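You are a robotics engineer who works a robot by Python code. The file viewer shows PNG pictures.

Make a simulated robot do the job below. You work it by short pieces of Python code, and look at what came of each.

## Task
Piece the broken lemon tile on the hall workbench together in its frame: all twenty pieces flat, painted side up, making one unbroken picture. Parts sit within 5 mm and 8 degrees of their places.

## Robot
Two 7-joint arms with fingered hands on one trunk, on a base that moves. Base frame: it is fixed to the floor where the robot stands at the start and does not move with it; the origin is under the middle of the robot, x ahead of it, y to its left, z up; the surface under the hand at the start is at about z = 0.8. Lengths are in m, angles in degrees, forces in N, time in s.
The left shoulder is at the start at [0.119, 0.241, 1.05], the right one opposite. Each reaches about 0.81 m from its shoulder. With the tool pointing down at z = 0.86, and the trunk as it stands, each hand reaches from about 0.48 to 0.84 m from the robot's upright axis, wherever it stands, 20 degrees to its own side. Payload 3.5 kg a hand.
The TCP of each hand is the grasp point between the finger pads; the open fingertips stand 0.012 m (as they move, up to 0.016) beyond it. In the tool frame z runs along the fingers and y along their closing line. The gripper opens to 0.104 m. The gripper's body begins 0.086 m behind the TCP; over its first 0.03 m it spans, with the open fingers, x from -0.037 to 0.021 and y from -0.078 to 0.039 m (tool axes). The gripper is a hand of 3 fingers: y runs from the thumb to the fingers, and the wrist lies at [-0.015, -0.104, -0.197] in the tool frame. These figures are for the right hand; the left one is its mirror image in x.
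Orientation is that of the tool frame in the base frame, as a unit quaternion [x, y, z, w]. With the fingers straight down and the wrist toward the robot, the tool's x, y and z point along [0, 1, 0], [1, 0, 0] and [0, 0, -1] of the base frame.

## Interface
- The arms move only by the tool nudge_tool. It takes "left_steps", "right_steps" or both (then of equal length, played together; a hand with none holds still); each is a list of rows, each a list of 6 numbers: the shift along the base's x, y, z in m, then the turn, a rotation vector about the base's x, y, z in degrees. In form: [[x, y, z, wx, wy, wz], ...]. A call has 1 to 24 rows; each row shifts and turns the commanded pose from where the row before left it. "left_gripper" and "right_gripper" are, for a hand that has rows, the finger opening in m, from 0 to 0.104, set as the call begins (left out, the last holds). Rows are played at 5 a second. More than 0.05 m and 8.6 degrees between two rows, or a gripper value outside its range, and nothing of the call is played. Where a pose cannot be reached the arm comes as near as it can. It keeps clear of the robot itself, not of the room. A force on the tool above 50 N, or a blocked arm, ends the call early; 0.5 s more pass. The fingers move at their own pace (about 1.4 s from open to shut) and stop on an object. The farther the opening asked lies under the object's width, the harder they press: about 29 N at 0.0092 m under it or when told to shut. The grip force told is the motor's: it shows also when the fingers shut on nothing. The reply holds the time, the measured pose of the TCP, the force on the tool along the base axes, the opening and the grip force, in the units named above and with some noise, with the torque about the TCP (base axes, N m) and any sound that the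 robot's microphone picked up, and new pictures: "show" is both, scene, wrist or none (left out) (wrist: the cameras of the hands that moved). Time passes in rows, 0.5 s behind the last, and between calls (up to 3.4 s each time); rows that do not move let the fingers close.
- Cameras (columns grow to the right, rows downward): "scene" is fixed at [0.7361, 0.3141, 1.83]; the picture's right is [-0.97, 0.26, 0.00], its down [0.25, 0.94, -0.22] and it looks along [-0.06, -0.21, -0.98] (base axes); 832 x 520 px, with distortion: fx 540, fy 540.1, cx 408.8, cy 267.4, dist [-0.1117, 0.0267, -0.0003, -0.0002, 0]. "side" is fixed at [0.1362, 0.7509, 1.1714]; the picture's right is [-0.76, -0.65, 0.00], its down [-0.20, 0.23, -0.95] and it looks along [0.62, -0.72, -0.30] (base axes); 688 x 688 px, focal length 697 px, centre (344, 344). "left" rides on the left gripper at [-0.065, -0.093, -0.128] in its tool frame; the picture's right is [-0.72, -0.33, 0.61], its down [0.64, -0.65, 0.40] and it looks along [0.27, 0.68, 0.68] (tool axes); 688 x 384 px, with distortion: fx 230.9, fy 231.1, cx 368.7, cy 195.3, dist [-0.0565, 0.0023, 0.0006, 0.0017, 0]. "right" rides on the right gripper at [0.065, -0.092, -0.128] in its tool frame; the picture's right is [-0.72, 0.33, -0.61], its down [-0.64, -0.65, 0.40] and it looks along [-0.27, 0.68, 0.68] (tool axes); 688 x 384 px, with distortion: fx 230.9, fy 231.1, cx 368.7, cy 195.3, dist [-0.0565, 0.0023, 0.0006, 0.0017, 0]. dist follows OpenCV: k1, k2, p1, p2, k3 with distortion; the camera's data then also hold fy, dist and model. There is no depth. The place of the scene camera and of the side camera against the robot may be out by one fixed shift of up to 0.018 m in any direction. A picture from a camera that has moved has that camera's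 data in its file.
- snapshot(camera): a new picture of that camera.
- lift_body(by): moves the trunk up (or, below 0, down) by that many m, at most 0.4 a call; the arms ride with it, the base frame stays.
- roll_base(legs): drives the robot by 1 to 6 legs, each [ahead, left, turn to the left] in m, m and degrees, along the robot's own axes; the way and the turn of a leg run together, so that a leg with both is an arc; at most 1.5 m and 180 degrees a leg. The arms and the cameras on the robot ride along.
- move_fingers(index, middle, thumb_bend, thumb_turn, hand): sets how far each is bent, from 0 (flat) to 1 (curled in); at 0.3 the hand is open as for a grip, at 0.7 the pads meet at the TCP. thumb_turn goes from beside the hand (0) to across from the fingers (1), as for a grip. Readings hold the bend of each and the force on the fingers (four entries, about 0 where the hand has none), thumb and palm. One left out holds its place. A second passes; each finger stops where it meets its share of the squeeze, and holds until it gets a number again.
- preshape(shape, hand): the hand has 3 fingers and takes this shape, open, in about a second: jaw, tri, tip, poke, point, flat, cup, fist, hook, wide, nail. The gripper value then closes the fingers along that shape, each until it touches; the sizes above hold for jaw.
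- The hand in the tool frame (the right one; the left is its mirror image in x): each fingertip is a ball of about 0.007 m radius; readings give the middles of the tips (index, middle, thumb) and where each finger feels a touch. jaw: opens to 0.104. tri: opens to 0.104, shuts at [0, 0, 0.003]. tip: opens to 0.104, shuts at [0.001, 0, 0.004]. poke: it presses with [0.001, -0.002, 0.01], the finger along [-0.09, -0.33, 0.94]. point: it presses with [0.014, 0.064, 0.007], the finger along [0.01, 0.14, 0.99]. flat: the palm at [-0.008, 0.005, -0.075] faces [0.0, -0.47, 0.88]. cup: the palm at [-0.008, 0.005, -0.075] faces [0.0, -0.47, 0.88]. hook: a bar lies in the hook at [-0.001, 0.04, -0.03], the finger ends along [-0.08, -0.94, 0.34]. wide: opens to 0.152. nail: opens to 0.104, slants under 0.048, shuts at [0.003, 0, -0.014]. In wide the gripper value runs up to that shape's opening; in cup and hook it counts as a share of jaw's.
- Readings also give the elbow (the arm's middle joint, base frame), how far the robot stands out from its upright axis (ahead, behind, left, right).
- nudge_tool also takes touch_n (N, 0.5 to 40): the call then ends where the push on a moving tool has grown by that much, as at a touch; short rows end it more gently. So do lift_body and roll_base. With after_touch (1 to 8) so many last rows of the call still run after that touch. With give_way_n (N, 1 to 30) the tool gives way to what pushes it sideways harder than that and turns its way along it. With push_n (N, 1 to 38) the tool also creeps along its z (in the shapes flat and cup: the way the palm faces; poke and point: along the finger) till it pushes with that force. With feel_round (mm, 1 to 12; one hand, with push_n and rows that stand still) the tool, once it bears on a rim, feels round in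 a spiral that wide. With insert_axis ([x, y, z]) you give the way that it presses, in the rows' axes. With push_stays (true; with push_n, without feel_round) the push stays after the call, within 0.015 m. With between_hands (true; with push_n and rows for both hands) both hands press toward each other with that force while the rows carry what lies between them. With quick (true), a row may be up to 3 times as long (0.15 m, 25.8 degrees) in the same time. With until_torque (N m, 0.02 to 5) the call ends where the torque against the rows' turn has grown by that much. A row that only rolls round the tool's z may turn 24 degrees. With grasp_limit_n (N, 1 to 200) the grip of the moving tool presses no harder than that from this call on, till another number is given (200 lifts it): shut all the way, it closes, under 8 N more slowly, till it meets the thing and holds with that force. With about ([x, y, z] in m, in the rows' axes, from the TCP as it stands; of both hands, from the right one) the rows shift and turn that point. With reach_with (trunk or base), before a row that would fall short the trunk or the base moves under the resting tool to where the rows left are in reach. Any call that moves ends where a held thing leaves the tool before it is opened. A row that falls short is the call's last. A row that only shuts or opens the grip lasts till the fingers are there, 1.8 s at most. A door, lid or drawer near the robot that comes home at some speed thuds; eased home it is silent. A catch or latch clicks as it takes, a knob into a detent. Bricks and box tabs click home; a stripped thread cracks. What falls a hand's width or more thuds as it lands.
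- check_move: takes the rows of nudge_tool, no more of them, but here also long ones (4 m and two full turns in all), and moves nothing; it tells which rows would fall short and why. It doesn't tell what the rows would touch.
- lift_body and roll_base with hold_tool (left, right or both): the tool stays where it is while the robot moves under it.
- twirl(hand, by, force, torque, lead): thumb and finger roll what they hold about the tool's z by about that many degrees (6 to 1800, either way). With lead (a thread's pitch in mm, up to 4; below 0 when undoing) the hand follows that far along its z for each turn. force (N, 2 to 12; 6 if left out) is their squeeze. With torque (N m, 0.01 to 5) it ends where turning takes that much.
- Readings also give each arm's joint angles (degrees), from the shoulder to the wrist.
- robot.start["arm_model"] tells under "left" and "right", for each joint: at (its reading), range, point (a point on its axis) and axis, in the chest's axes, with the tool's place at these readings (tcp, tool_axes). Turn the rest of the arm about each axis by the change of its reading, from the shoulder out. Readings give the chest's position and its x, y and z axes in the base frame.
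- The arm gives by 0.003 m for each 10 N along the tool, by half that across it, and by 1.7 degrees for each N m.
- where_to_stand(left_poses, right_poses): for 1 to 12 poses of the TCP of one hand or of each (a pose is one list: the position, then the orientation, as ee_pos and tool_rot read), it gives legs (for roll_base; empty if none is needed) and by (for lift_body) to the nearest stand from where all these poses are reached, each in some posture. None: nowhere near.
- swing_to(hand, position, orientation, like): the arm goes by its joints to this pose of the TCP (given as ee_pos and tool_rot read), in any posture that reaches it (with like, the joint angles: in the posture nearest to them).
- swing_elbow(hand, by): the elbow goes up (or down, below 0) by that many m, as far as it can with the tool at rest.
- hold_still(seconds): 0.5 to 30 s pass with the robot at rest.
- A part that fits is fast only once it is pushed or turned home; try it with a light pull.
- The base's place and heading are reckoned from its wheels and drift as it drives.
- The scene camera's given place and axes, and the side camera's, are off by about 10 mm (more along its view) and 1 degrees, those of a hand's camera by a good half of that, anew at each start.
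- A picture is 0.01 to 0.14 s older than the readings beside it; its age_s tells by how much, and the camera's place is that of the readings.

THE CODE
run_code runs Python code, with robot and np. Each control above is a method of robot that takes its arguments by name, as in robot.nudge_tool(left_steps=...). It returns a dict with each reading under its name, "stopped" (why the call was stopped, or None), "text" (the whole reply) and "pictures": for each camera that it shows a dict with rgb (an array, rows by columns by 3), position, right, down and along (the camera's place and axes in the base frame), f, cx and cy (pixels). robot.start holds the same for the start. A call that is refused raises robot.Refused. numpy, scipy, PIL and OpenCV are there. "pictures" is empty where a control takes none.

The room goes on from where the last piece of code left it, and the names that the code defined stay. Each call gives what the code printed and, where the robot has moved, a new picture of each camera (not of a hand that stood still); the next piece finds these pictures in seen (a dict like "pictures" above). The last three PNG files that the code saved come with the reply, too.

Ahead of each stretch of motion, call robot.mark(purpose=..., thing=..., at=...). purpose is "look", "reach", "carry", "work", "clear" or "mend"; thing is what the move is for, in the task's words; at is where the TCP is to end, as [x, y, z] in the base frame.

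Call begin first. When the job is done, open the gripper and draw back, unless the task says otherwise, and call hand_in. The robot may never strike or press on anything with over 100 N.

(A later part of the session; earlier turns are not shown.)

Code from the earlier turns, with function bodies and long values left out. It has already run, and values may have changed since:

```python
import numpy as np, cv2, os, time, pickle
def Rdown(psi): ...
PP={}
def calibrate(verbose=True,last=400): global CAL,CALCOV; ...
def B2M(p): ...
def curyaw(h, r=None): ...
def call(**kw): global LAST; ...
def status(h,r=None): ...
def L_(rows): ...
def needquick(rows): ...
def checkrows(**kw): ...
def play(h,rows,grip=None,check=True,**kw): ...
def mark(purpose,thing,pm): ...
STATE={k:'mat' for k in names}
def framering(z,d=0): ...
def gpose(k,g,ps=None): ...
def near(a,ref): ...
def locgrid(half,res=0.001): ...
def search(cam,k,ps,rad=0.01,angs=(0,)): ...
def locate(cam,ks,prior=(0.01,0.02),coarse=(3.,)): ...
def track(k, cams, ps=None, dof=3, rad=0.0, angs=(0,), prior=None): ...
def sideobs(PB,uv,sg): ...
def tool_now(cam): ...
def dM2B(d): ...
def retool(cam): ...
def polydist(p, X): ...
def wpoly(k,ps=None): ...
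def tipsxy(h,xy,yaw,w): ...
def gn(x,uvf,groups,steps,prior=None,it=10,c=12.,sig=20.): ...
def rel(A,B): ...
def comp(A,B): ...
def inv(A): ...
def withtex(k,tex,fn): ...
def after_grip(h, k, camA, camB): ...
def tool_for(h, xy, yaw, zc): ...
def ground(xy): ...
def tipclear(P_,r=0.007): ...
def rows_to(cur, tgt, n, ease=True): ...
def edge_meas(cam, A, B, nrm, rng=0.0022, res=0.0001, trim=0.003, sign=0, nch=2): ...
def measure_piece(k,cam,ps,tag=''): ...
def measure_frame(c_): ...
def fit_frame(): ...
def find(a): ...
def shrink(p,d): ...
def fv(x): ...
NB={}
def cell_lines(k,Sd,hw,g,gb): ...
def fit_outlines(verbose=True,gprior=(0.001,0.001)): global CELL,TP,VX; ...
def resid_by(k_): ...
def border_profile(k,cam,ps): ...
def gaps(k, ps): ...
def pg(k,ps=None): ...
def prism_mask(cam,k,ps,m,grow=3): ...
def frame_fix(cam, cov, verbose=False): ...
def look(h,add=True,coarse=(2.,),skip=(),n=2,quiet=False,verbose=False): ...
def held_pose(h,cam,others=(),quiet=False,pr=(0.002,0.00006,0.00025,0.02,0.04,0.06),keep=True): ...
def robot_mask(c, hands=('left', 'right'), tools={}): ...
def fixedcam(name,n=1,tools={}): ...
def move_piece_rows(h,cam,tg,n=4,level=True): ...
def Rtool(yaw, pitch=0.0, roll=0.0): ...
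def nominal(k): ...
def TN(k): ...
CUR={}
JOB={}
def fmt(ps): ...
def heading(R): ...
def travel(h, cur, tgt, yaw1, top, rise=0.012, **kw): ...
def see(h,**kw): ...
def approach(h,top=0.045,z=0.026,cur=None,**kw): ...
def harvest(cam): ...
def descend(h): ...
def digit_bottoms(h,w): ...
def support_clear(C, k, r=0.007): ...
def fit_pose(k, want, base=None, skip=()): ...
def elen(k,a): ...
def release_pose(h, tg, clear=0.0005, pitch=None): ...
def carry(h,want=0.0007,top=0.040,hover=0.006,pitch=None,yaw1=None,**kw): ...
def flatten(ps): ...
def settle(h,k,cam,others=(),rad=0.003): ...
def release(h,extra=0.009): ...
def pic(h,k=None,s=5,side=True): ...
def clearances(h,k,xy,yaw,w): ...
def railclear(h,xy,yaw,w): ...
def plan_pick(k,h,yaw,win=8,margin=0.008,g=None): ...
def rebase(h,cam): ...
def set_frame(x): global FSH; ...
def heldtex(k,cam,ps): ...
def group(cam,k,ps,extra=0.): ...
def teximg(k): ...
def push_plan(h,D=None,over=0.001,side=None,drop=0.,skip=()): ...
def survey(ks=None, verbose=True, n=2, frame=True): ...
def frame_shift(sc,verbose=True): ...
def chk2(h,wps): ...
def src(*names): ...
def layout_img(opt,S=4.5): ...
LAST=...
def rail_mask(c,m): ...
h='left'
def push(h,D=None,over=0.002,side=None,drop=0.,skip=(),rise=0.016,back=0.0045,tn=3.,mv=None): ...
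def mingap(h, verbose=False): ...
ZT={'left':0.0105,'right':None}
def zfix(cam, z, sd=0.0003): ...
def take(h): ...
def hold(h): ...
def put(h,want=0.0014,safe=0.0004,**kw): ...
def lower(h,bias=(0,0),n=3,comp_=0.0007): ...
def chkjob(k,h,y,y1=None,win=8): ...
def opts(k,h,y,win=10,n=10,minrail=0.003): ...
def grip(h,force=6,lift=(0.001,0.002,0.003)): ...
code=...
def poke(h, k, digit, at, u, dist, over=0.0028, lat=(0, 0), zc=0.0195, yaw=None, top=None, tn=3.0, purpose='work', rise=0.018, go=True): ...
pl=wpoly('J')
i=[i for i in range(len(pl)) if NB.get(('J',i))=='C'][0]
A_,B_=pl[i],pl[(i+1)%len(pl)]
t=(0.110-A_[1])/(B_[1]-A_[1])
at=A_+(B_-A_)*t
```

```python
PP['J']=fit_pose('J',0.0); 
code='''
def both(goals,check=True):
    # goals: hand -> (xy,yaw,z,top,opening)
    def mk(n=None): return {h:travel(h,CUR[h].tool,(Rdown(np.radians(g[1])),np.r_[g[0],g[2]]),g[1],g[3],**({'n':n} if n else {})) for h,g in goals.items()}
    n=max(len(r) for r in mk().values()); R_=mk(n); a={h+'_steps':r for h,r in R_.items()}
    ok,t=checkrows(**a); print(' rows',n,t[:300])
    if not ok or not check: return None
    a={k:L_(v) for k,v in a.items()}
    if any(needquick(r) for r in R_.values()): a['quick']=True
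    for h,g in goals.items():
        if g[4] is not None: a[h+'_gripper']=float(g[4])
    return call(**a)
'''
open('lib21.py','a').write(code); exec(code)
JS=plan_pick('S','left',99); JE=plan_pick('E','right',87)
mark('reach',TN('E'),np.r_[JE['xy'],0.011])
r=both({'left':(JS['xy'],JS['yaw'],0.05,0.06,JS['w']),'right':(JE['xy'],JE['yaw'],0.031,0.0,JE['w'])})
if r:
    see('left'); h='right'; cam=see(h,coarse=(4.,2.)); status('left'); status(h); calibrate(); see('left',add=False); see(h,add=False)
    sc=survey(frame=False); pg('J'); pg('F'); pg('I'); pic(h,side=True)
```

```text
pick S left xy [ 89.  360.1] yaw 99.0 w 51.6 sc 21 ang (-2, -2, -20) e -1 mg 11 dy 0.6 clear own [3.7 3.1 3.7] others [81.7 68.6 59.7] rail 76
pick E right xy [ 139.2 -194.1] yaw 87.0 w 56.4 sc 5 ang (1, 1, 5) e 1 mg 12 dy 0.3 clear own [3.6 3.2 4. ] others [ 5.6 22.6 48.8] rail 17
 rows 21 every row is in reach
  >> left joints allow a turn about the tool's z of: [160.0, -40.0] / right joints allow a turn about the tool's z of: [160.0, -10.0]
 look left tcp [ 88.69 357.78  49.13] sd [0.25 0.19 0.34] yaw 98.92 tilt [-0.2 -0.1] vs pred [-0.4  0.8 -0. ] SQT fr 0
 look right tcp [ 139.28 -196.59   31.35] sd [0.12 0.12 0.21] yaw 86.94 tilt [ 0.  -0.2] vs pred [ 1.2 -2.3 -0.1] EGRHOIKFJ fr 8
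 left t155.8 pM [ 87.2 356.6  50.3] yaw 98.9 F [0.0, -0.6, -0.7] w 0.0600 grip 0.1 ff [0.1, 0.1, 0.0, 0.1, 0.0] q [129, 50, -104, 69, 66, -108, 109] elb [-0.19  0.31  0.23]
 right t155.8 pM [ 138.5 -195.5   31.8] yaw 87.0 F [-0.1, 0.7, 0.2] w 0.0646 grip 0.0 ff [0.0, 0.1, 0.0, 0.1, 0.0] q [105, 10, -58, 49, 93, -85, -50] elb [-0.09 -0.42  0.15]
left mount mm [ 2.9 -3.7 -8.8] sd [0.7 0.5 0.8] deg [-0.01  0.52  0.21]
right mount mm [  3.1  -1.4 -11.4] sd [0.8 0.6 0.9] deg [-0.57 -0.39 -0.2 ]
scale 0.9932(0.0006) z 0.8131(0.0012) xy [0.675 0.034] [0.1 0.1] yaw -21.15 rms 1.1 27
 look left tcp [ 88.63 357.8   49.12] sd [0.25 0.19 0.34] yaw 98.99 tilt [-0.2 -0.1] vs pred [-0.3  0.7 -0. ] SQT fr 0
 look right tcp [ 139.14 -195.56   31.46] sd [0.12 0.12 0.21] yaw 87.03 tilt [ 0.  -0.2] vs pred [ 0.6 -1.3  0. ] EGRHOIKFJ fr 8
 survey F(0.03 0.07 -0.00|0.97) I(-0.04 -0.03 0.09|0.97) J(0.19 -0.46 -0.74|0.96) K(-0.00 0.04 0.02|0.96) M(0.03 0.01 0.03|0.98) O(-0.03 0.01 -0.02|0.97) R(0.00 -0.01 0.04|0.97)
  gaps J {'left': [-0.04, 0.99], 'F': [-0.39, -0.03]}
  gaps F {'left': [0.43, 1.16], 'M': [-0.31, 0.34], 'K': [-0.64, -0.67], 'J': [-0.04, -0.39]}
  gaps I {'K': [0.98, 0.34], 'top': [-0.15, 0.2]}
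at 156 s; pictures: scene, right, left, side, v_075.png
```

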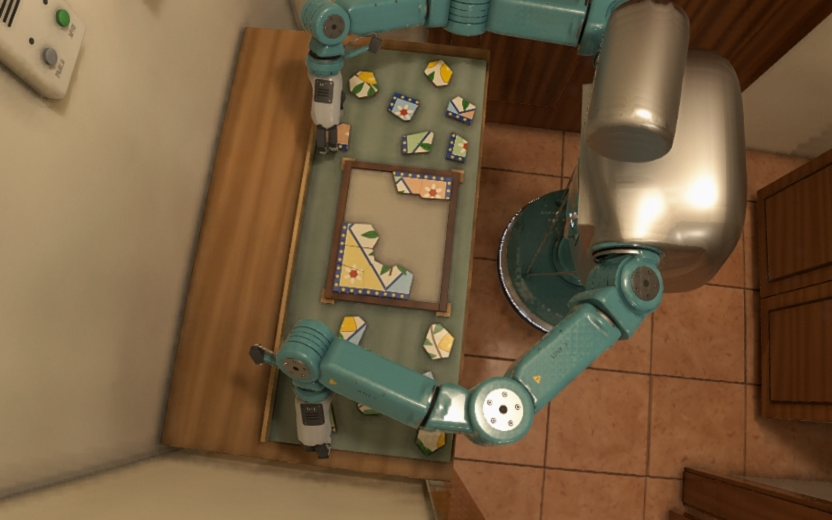

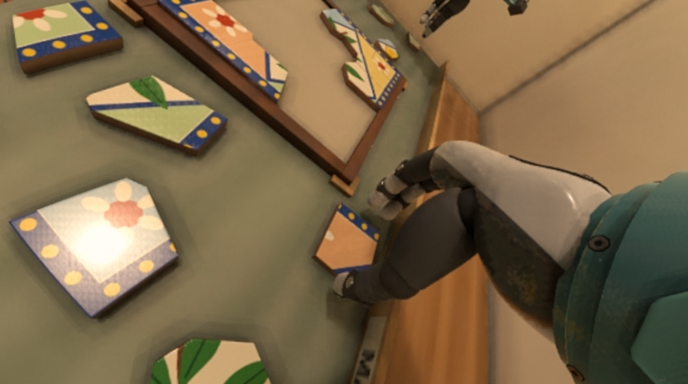

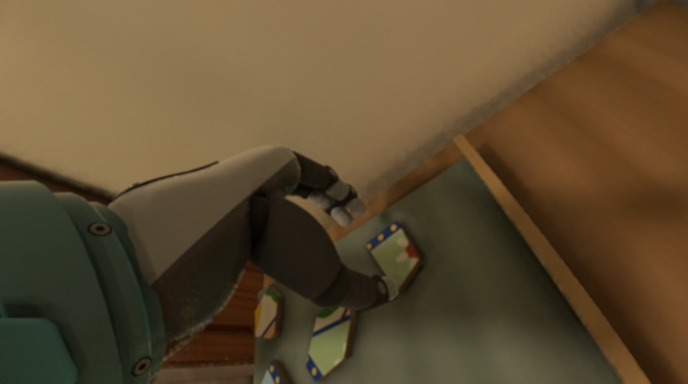

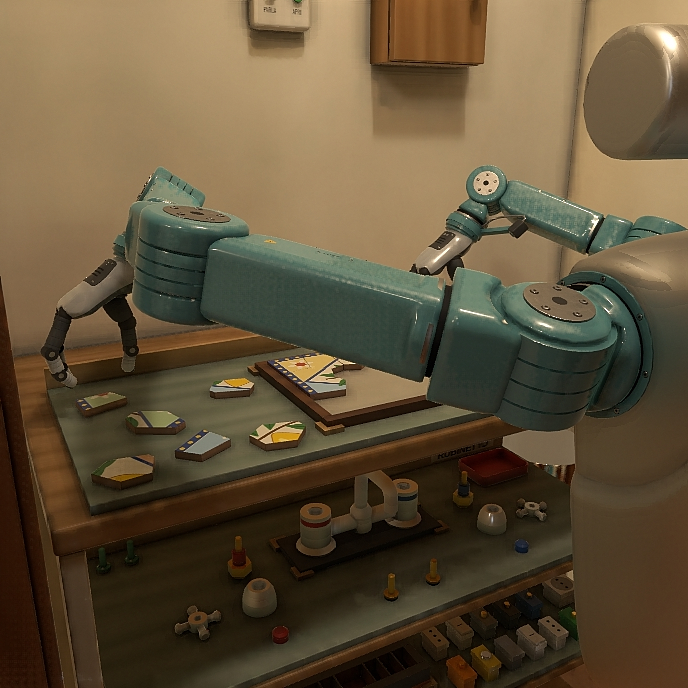

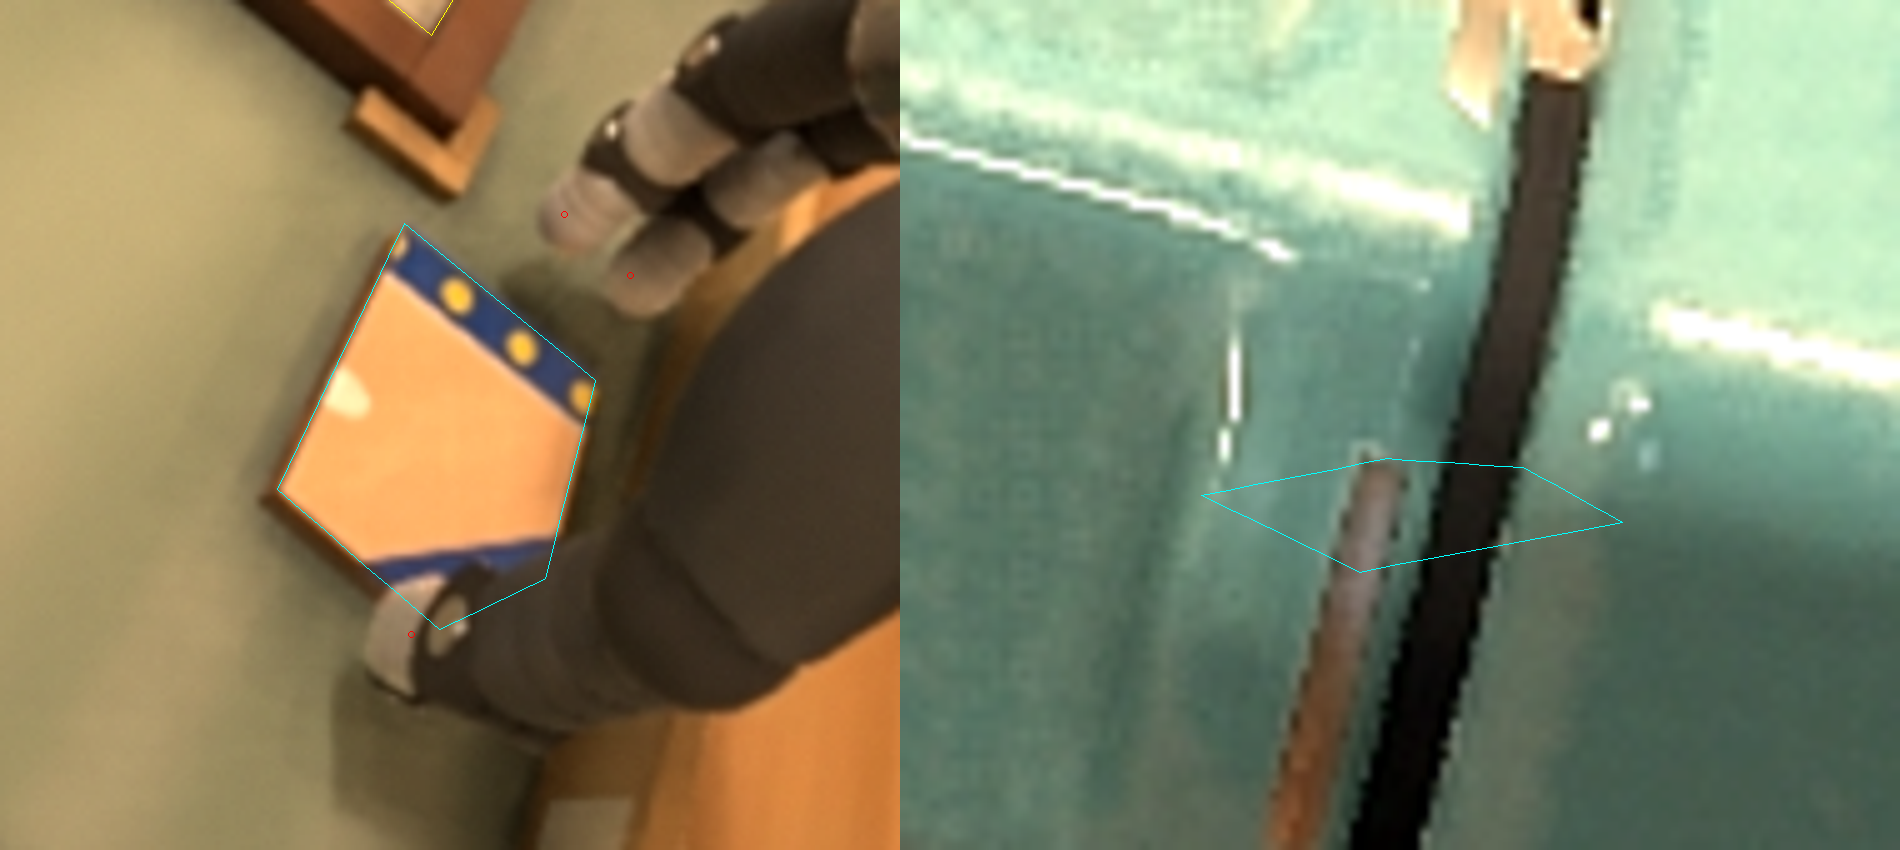

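```python
zf=B2M([0.5,0,0])[2]
for uv in [(495,123),(600,133)]:
    d=sc.ray(np.array([uv],float))[0]; print('floor line',(sc.p+d*(zf-sc.p[2])/d[2]).round(3))
code='''
def descend(h):
    J=JOB[h]; cur=CUR[h].tool; k=J['k']; n=1 if cur[1][2]<0.029 else 2 if cur[1][2]<0.04 else 4
    rows=np.vstack([rows_to(cur,(Rdown(np.radians(J['yaw'])),np.r_[J['xy'],0.021]),n),[[0,0,-0.004,0,0,0],[0,0,-0.003,0,0,0],[0,0,-0.0015,0,0,0]]+[[0,0,-0.001,0,0,0]]*6+[[0,0,-0.0003,0,0,0]]])
    r=play(h,rows,touch_n=2.5,after_touch=1,check=False); cam=see(h)
    print('  down: off',((cam.tool[1][:2]-J['xy'])*1e3).round(1),'ff',r[h+'_finger forces'][:5],'touch',r.get(h+'_touch')); return cam
'''
open('lib21.py','a').write(code); exec(code)
harvest(CUR[h]); cam=descend(h); status(h); pic(h,side=False)
```

```text
floor line [-0.287 -0.704 -0.819]
floor line [-0.689 -0.717 -0.819]
  >> right joints allow a turn about the tool's z of: [160.0, -10.0] / a touch in row 10; it went on from row 12
 look right tcp [ 138.21 -195.05   10.07] sd [0.13 0.18 0.22] yaw 86.94 tilt [-0.   0.3] vs pred [ 0.9 -1.6 -1. ] EGRIKFJ fr 8
  down: off [-1.  -0.9] ff [0.0, 0.3, 0.2, 0.0, 0.0] touch [None, [-0.0067, 0.0393, 0.0121], None]
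 right t158.5 pM [ 139.8 -193.5   11. ] yaw 86.9 F [0.0, -0.6, 0.6] w 0.0646 grip 0.0 ff [0.0, 0.3, 0.2, 0.0, 0.0] q [102, 11, -58, 51, 92, -83, -50] elb [-0.09 -0.43  0.14]
at 159 s; pictures: scene, right, side, v_076.png
```

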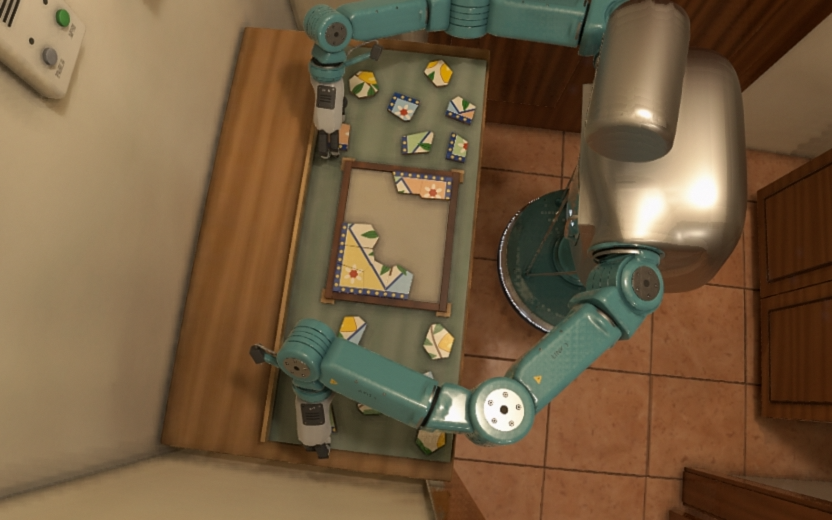

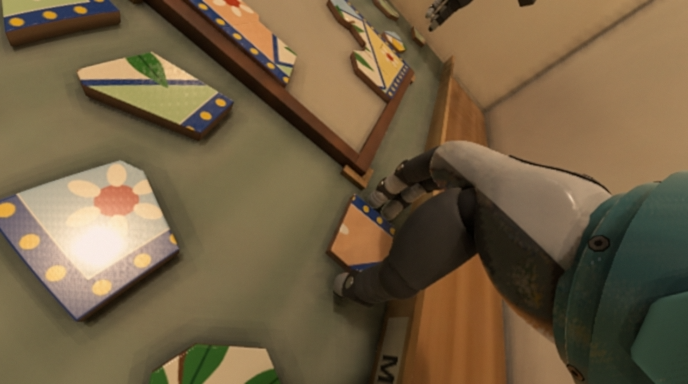

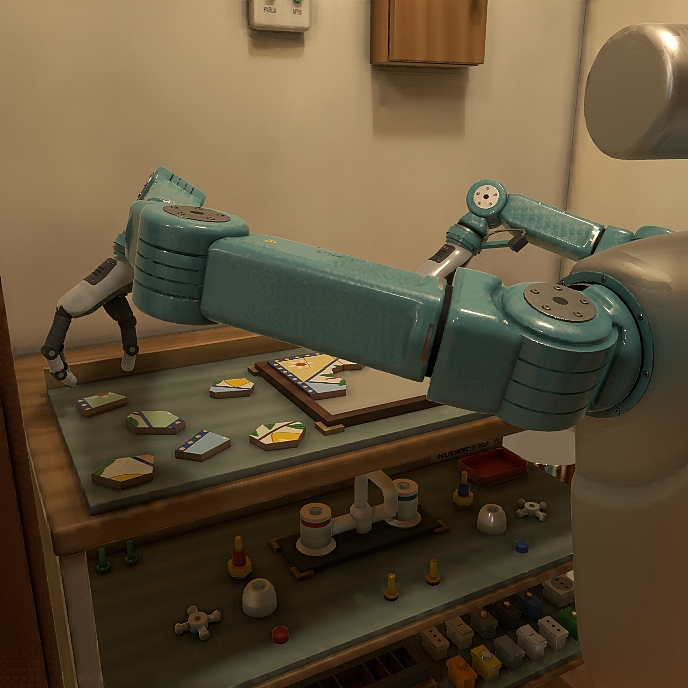

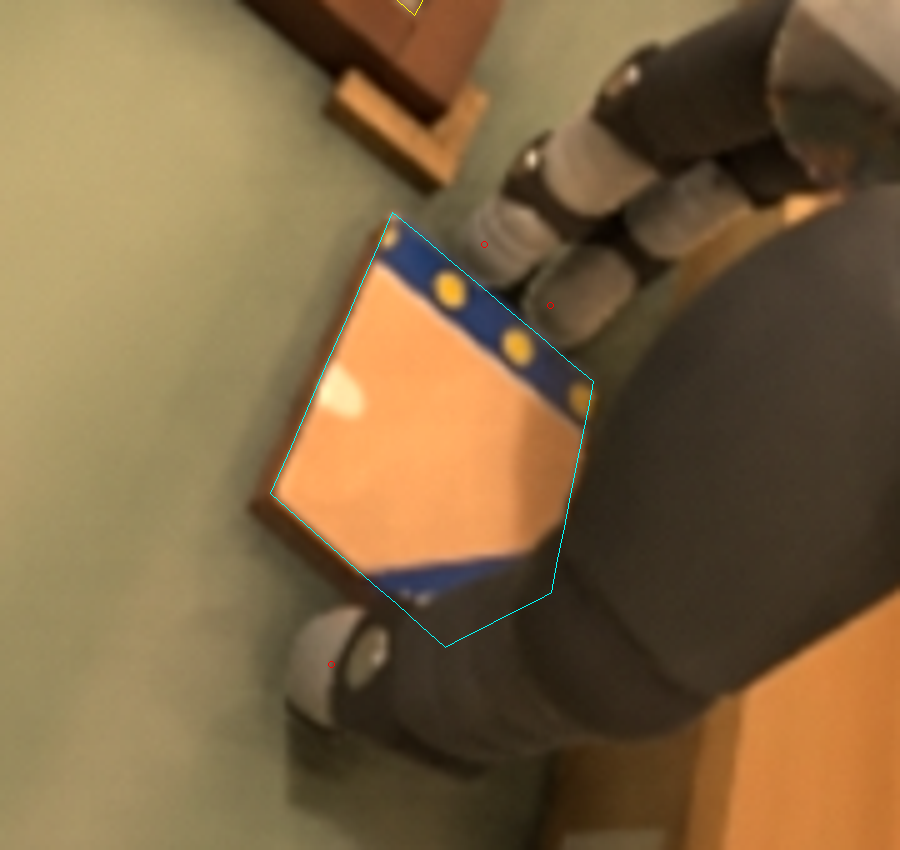

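```python
ZT['right']=0.0101
ok=hold(h)
if ok: ok=put(h,want={'bottom':0.0022,'*':0.0014},yaw1=179)
pic(h,side=False); status(h)
if ok: push_plan(h,over=0.002)
```

```text
>> right joints allow a turn about the tool's z of: [160.0, -10.0]
  grip w 52.0 ff [3.7, 1.9, 0.1, 0.0, 5.5] touch [[0.0062, 0.0275, 0.0044], [-0.0113, 0.0281, 0.0043], [0.0006, -0.0287, 0.0028]]
 look right tcp [ 138.35 -195.38   15.11] sd [0.15 0.18 0.25] yaw 86.98 tilt [-0.   0.3] vs pred [-0.2 -2.7  1.1] GROIKFJ fr 8
 held E xyz [ 140.17 -193.98   13.99] yaw -90.77 tilt [-1.   0.3] slip [ 0.19 -0.56  0.04] [ 0.18 -1.04  0.13] ncc [0.99]
  piece in tool [-1.7  1.5  1.1]
  hold ok tilt 1.2
  gaps E {'O': [1.4, 1.4], 'bottom': [2.2, 2.2]}
  release at xyz [-70.8  -53.    23.55] yaw 1.17 tilt [ 0.4 -0. ] pitch 0.4 digit clearance [0.8 0.5 4.6] end yaw 179
  >> right joints allow a turn about the tool's z of: [190.0, -10.0]
  w 51.9 ff [3.7, 1.8, 0.0, 0.0, 5.5] touch [[0.0058, 0.0263, 0.0037], [-0.0113, 0.0274, 0.0043], [-0.0001, -0.0294, 0.0026]]
 look right tcp [-66.69 -56.55  31.  ] sd [0.07 0.08 0.07] yaw 179.05 tilt [-0.7 -0.9] vs pred [ 3.1 -2.2 -0.6] OGHDJNP fr 3
 held E xyz [-68.17 -54.75  29.89] yaw 1.07 tilt [-0.  -0.4] slip [-0.04  0.   -0.02] [ 0.17 -0.26  0.24] ncc [0.87]
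  gaps E {'O': [-0.53, -0.45], 'bottom': [4.79, 4.87]}
  >> right joints allow a turn about the tool's z of: [190.0, -10.0]
 look right tcp [-68.58 -54.08  25.08] sd [0.07 0.09 0.07] yaw 178.97 tilt [-1.2 -1.5] vs pred [ 2.5 -3.3 -1.2] OGHJDNP fr 3
  lower cmd [-2.03  1.37 -6.3 ] got [-1.9   2.47 -5.92] err [0.71 0.7  0.38] F [0.1, -0.3, 0.1] ff [3.8, 2.1, 0.0, 0.0, 6.0]
 held E xyz [-70.06 -51.8   23.91] yaw 2.11 tilt [ 0.7 -0.2] slip [-0.53 -0.    0.02] [-0.08 -0.6  -0.88] ncc [0.89]
  gaps E {'O': [3.0, 2.08], 'bottom': [3.31, 2.51]}
  open edges {'O': 9.0, 'bottom': np.float64(2.51)}
  >> right joints allow a turn about the tool's z of: [190.0, -10.0]
 look right tcp [-68.56 -54.14  25.09] sd [0.07 0.08 0.07] yaw 178.98 tilt [-1.2 -1.5] vs pred [ 2.4 -3.3 -1.2] OGHJDNP fr 3
  lies E xyz [-69.24 -52.8   17.1 ] yaw 3.77 tilt [0. 0.] ncc [0.81] | free xyz [-69.13 -52.83  17.11] yaw 3.95 tilt [-0.  1.] [0.81]
  gaps E {'O': [2.7, 0.2], 'bottom': [4.96, 2.76]}
  drift [ 0.88 -1.01  0.  ] ff [0.0, 0.0, 0.0, 0.1, 0.1]
 right t165.8 pM [-69.9 -51.7  25.7] yaw 178.9 F [0.1, -0.1, 0.2] w 0.0615 grip 0.1 ff [0.0, 0.0, 0.0, 0.1, 0.1] q [117, -18, -86, 43, 128, -111, -107] elb [-0.12 -0.27  0.2 ]
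  push with thumb gap to it [4.6] tip z [21.9 20.8 20.7] need [-3.76 -1.74] move [-5.8 -2.4]
at 166 s; pictures: scene, right, side, v_077.png
```

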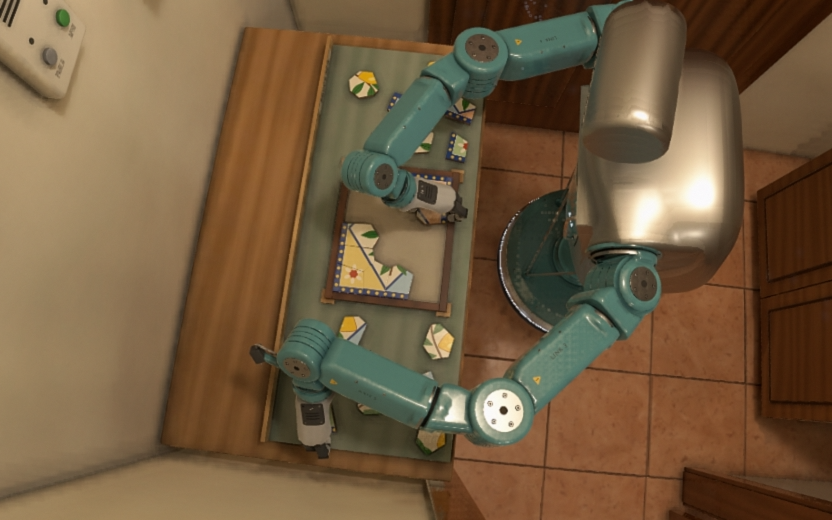

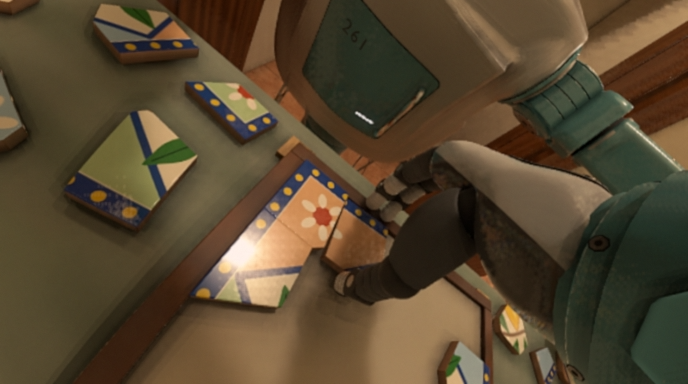

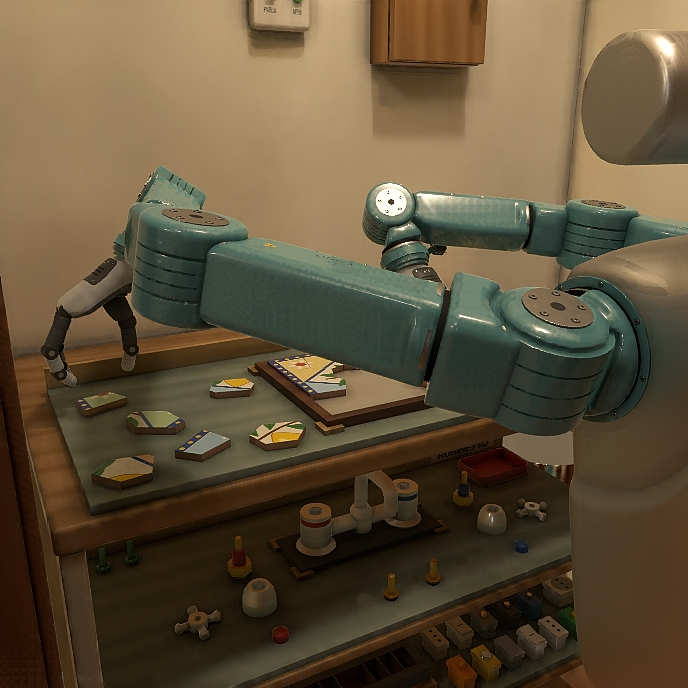

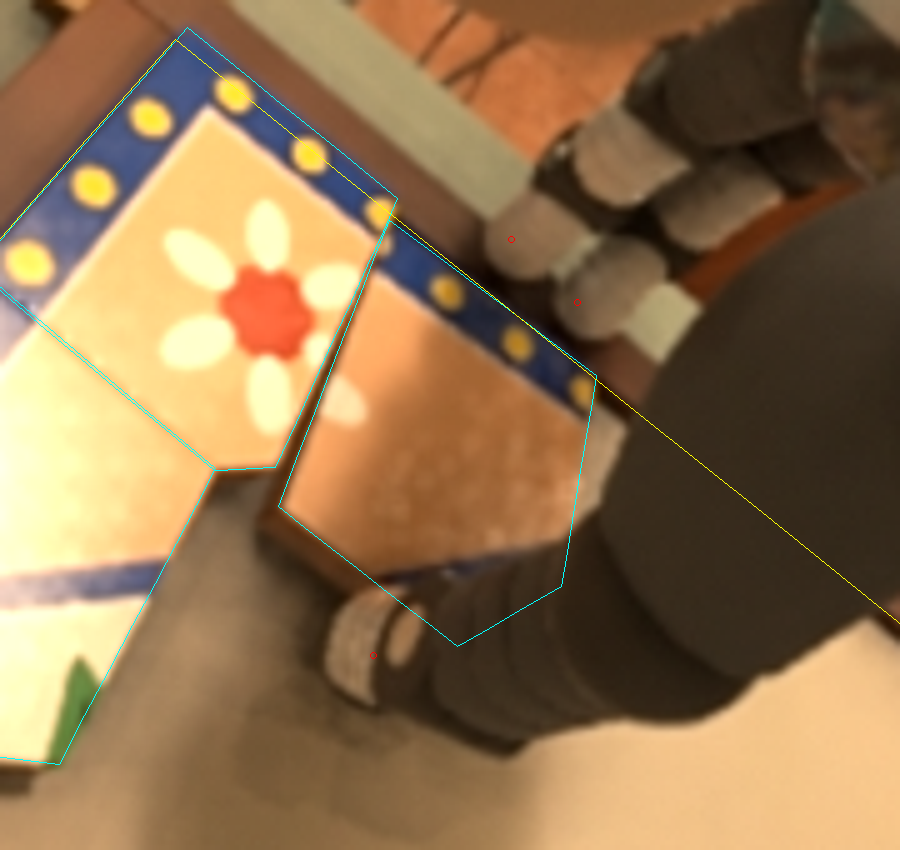

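```python
cam=push(h,over=0.002,tn=3.5,mv=(-0.0064,-0.0026)); STATE['E']='set'; status(h); pic(h,side=False); chkjob('H','right',174,91)
```

```text
push with thumb gap to it [4.6] tip z [21.9 20.8 20.7] need [-3.76 -1.74] move [-5.8 -2.4]
  >> right joints allow a turn about the tool's z of: [190.0, -10.0]
 look right tcp [-74.3 -57.   41.2] sd [0.08 0.1  0.1 ] yaw 178.99 tilt [-1.1 -1.4] vs pred [ 2.7 -2.9  0.5] OGHDNP fr 3
  lies E xyz [-72.73 -53.29  17.1 ] yaw 2.18 tilt [0. 0.] ncc [0.83] | free xyz [-72.78 -53.3   17.11] yaw 2.12 tilt [-0.4  0.3] [0.82]
  gaps E {'O': [1.7, 0.71], 'bottom': [0.73, -0.12]}
  ff [0.1, 0.0, 0.1, 0.1, 0.1]
 right t168.6 pM [-75.  -54.6  42.5] yaw 179.0 F [0.7, 1.1, 0.7] w 0.0615 grip 0.1 ff [0.1, 0.0, 0.1, 0.1, 0.1] q [120, -17, -87, 46, 132, -110, -105] elb [-0.11 -0.28  0.21]
pick H right xy [-105.9 -195. ] yaw 174.0 w 36.2 sc 2 ang (1, 1, 1) e 1 mg 11 dy 0.4 clear own [3.6 3.2 4. ] others [43.2 26.4 14.1] rail 244
   -> 91 every row is in reach
at 169 s; pictures: scene, right, side, v_078.png
```

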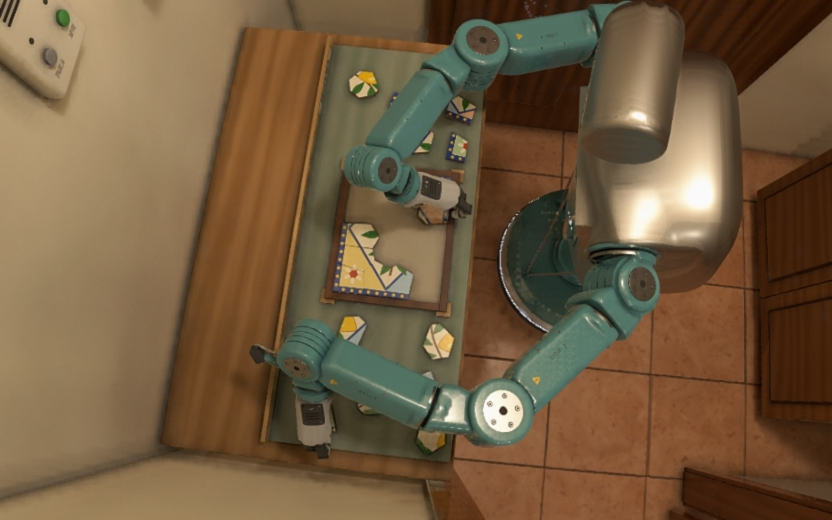

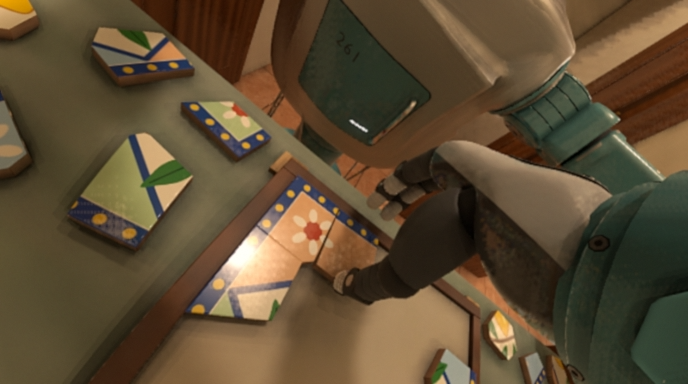

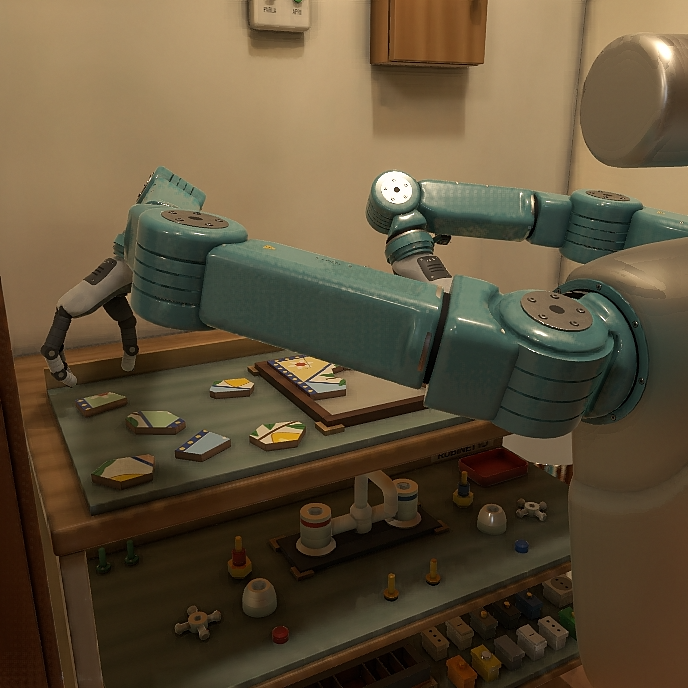

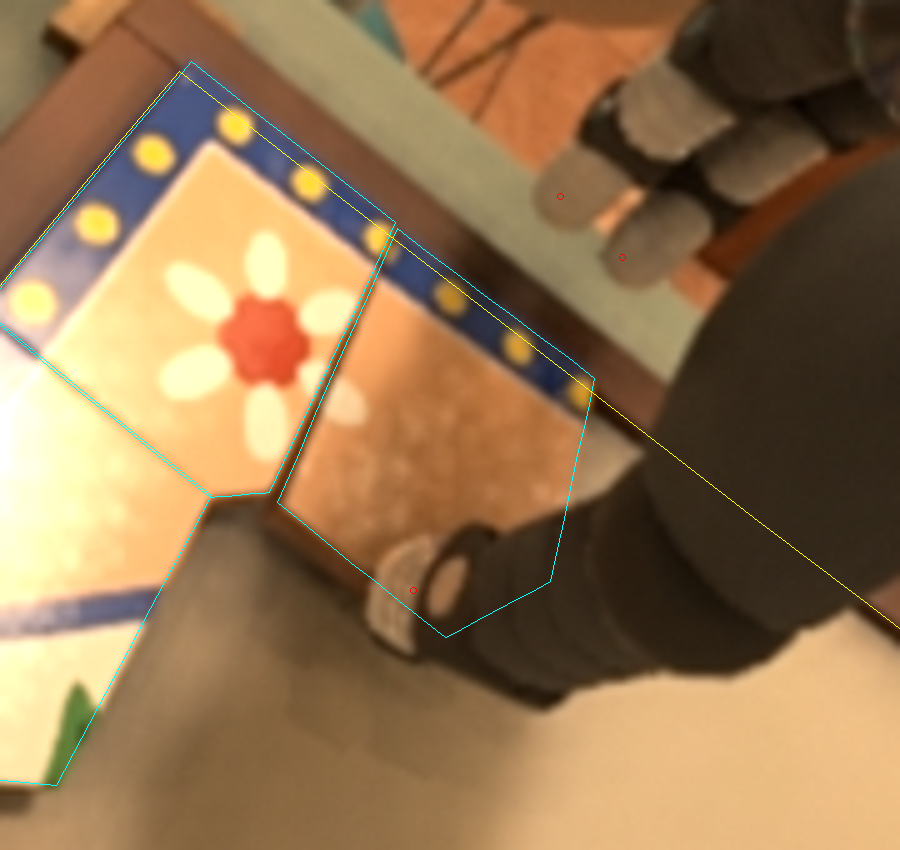

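```python
code='''
def lower(h,bias=(0,0),n=3,comp_=0.0006):
    J=JOB[h]; k=J['k']; J['tg']=fit_pose(k,J['want']); tool,ps=release_pose(h,J['tg'],pitch=J['fixpitch'])
    tool=(tool[0],tool[1]+np.r_[(J['tg'][1]-flatten(ps)[1])[:2]+bias,0]); cur=CUR[h].tool; goal=tool[1].copy()
    d=(tool[1]-cur[1])[:2]; dn=np.linalg.norm(d); tool=(tool[0],np.r_[cur[1][:2]+d*max(0.5,1-comp_/max(dn,1e-6)),tool[1][2]])
    dz=tool[1][2]-cur[1][2]
    if dz<-0.003: rows=np.vstack([rows_to(cur,(tool[0],np.r_[tool[1][:2],cur[1][2]+dz*0.1]),1),[[0,0,dz*0.9*f,0,0,0] for f in (0.25,0.3,0.28,0.17)]])
    else: rows=rows_to(cur,tool,1)
    r=play(h,rows,touch_n=3,check=False); cam=see(h,n=3,add=False)
    print('  lower cmd',((tool[1]-cur[1])*1e3).round(2),'got',((cam.tool[1]-cur[1])*1e3).round(2),'err',((cam.tool[1]-goal)*1e3).round(2),'F',r[h+'_ft_force'],'ff',r[h+'_finger forces'][:5])
    held_pose(h,cam); pg(k,flatten(PP[k])); return cam
'''
open('lib21.py','a').write(code); exec(code)
calibrate(False); see(h,add=False)
J=plan_pick('H',h,174); cam=approach(h); status(h); sc=survey(frame=False); pg('E'); pic(h,side=False)
```

```text
look right tcp [-75.44 -56.51  41.42] sd [0.08 0.09 0.09] yaw 179.06 tilt [-1.1 -1.5] vs pred [ 1.2 -2.1  0.8] OGEHDNP fr 3
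pick H right xy [-105.9 -195. ] yaw 174.0 w 36.2 sc 2 ang (1, 1, 1) e 1 mg 11 dy 0.4 clear own [3.6 3.2 4. ] others [43.2 26.4 14.1] rail 244
  >> right joints allow a turn about the tool's z of: [290.0, -90.0]
 look right tcp [-104.88 -195.22   24.73] sd [0.08 0.07 0.14] yaw 174.11 tilt [0.2 0. ] vs pred [ 0.5 -2.   0.1] CGDBHOE fr 6
  piece off by [ 0.04 -0.07  0.  ] [0.8] hand off by [ 1.  -0.2]
 right t170.4 pM [-104.1 -193.2   25.2] yaw 174.1 F [-0.1, 0.5, 0.1] w 0.0450 grip 0.1 ff [0.1, 0.1, 0.0, 0.0, 0.1] q [118, 16, -86, 92, 133, -98, -93] elb [-0.09 -0.45  0.2 ]
 survey E(0.08 0.46 0.70|0.96) F(-0.01 -0.01 0.02|0.97) I(-0.00 0.00 -0.00|0.97) J(-0.01 0.00 0.01|0.96) K(-0.00 0.01 -0.00|0.96) M(-0.01 0.00 -0.00|0.98) O(0.00 -0.06 -0.02|0.97) R(0.01 -0.00 -0.01|0.97)
  gaps E {'O': [2.54, 0.86], 'bottom': [1.13, -0.32]}
at 170 s; pictures: scene, right, side, v_079.png
```

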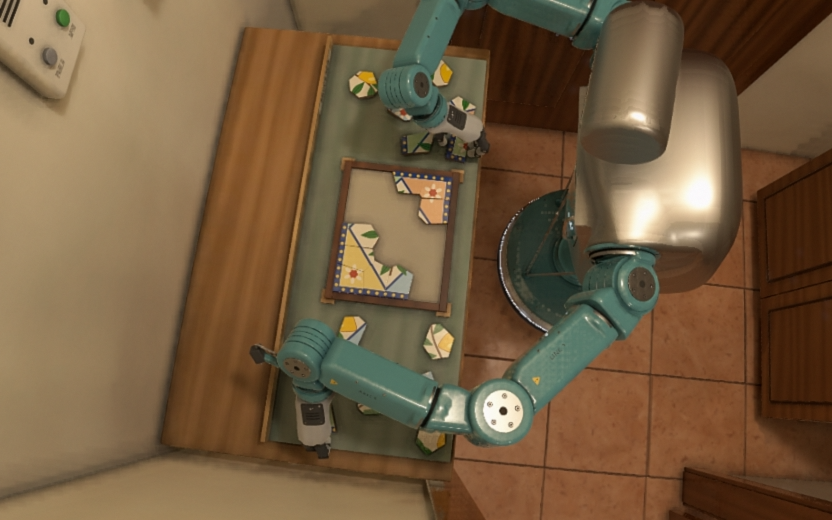

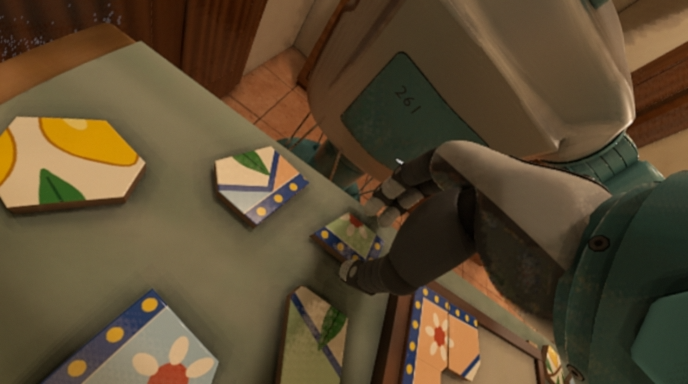

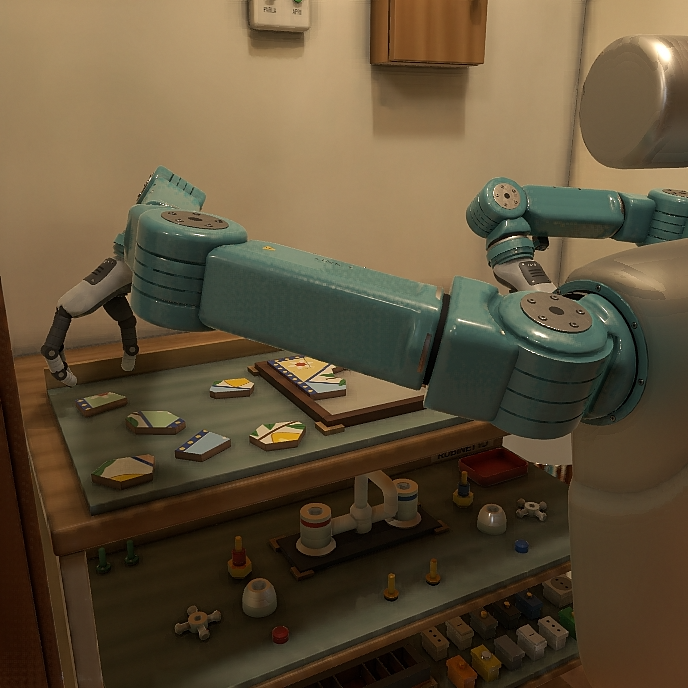

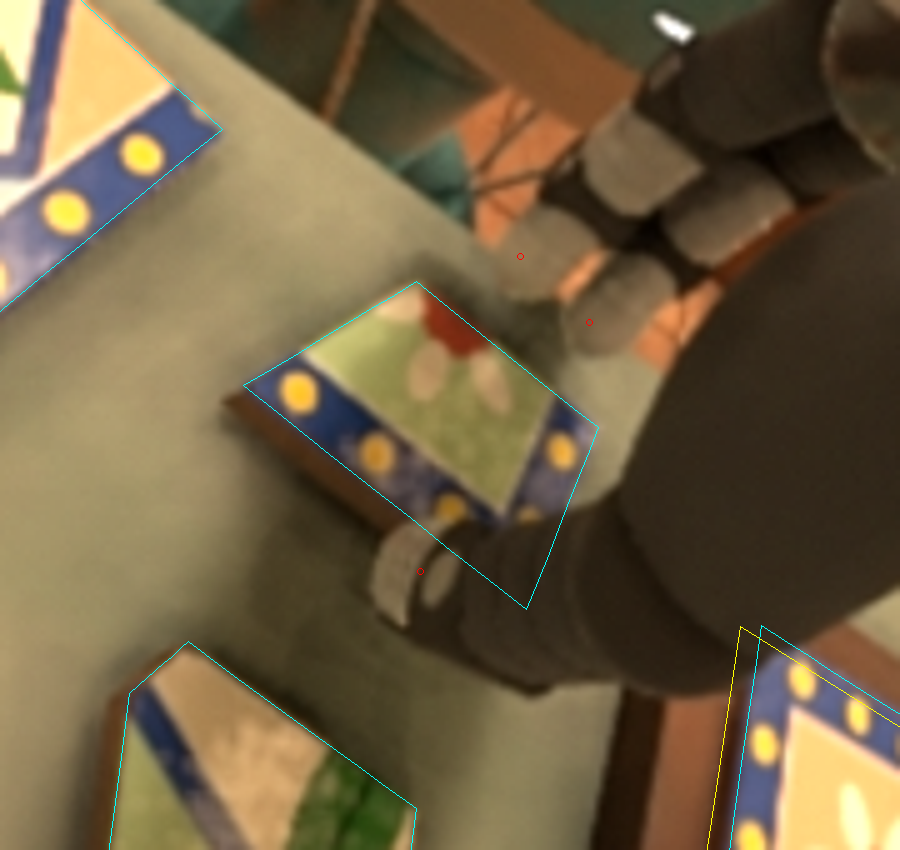

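```python
ok=take(h)
if ok: ok=put(h,want={'right':0.0022,'*':0.0014},yaw1=91)
pic(h,side=False); status(h)
if ok: push_plan(h,over=0.003)
```

```text
STOPPED: stopped in row 11 (right hand): the force on the tool changed by as much as was asked; the commanded pose now lies on the row's line, as far along as the tool got
  >> right joints allow a turn about the tool's z of: [290.0, -100.0] / stopped in row 11 (right hand): the force on the tool changed by as much as was asked; the commanded pose now lies on the row's line, as far along as the tool got
 look right tcp [-107.88 -193.75    9.65] sd [0.08 0.07 0.13] yaw 174.12 tilt [ 0.1 -0. ] vs pred [ 1.  -1.9 -0.6] GDBHOE fr 6
  down: off [-2.   1.2] ff [0.8, 0.0, 0.0, 0.1, 0.0] touch [[0.0102, 0.0302, 0.0112], None, None]
  >> right joints allow a turn about the tool's z of: [290.0, -100.0]
  grip w 33.6 ff [4.2, 2.3, 0.0, 0.0, 6.4] touch [[0.0067, 0.0169, 0.0039], [-0.0111, 0.0185, 0.0034], [0.0004, -0.0195, 0.0033]]
 look right tcp [-107.65 -193.95   15.8 ] sd [0.08 0.08 0.14] yaw 174.15 tilt [ 0.1 -0. ] vs pred [ 0.8 -1.4  0.4] GDBOE fr 6
 held H xyz [-105.09 -194.26   15.09] yaw 83.83 tilt [0.2 1.8] slip [0.11 0.42 0.06] [ 0.01  1.83 -0.32] ncc [0.98]
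  piece in tool [ 0.1 -2.6  0.7]
  hold ok tilt 1.8
  gaps H {'right': [2.2, 2.2], 'top': [1.4, 1.4]}
  release at xyz [  74.28 -106.48   24.04] yaw 0.69 tilt [-0.   0.6] pitch -0.6 digit clearance [4.6 5.2 0.5] end yaw 91
  >> right joints allow a turn about the tool's z of: [160.0, -30.0]
  w 33.6 ff [4.2, 2.3, 0.0, 0.0, 6.6] touch [[0.0057, 0.0179, 0.0039], [-0.0113, 0.018, 0.004], [-0.0002, -0.0186, 0.0025]]
 look right tcp [  74.51 -102.71   31.29] sd [0.11 0.13 0.2 ] yaw 90.82 tilt [ 2.1 -0.6] vs pred [ 1.6 -1.7 -0.1] ROEIKFJML fr 7
 held H xyz [  74.46 -105.29   30.63] yaw 0.59 tilt [-0.   0.5] slip [ 0.06  0.   -0.04] [-0.02  0.3  -0.08] ncc [0.96]
  gaps H {'right': [3.3, 3.4], 'top': [1.19, 1.25]}
  >> right joints allow a turn about the tool's z of: [160.0, -40.0]
 look right tcp [  74.16 -103.19   24.4 ] sd [0.1  0.13 0.19] yaw 90.87 tilt [ 2.2 -0.6] vs pred [ 0.4 -1.1  1.3] ROEIKFJML fr 7
  lower cmd [-0.09 -0.57 -6.55] got [-0.35 -0.48 -6.88] err [-0.17  0.66 -0.34] F [-0.1, -0.6, 0.2] ff [3.6, 2.2, 0.0, 0.1, 6.0]
 held H xyz [  73.91 -105.76   23.82] yaw 0.22 tilt [-2.2  1. ] slip [ 0.26  0.01 -0.12] [ 0.5  -1.87  0.34] ncc [0.95]
  gaps H {'right': [2.63, 3.11], 'top': [1.42, 1.73]}
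  open edges {'right': np.float64(2.63), 'top': np.float64(1.42)}
  >> right joints allow a turn about the tool's z of: [160.0, -40.0]
 look right tcp [  74.14 -102.98   24.59] sd [0.1  0.13 0.19] yaw 90.88 tilt [ 2.2 -0.6] vs pred [ 0.4 -1.1  1.3] ROEIKFJML fr 7
  lies H xyz [  75.29 -104.98   17.1 ] yaw -0.40 tilt [0. 0.] ncc [0.85] | free xyz [  75.33 -104.94   17.12] yaw -0.54 tilt [-0.6  0.3] [0.85]
  gaps H {'right': [3.2, 4.33], 'top': [0.01, 0.73]}
  drift [1.19 0.86 0.  ] ff [0.0, 0.1, 0.0, 0.0, 0.0]
 right t180.9 pM [  76.  -103.9   24.4] yaw 91.0 F [-0.5, -0.4, 0.2] w 0.0431 grip 0.2 ff [0.0, 0.1, 0.0, 0.0, 0.0] q [122, 11, -95, 69, 122, -59, -40] elb [-0.09 -0.43  0.22]
  push with fingers gap to it [6.  5.7] tip z [19.6 20.8 21.9] need [ 0.39 -3.69] move [ 1.1 -6.7]
at 181 s; pictures: scene, right, side, v_080.png
```

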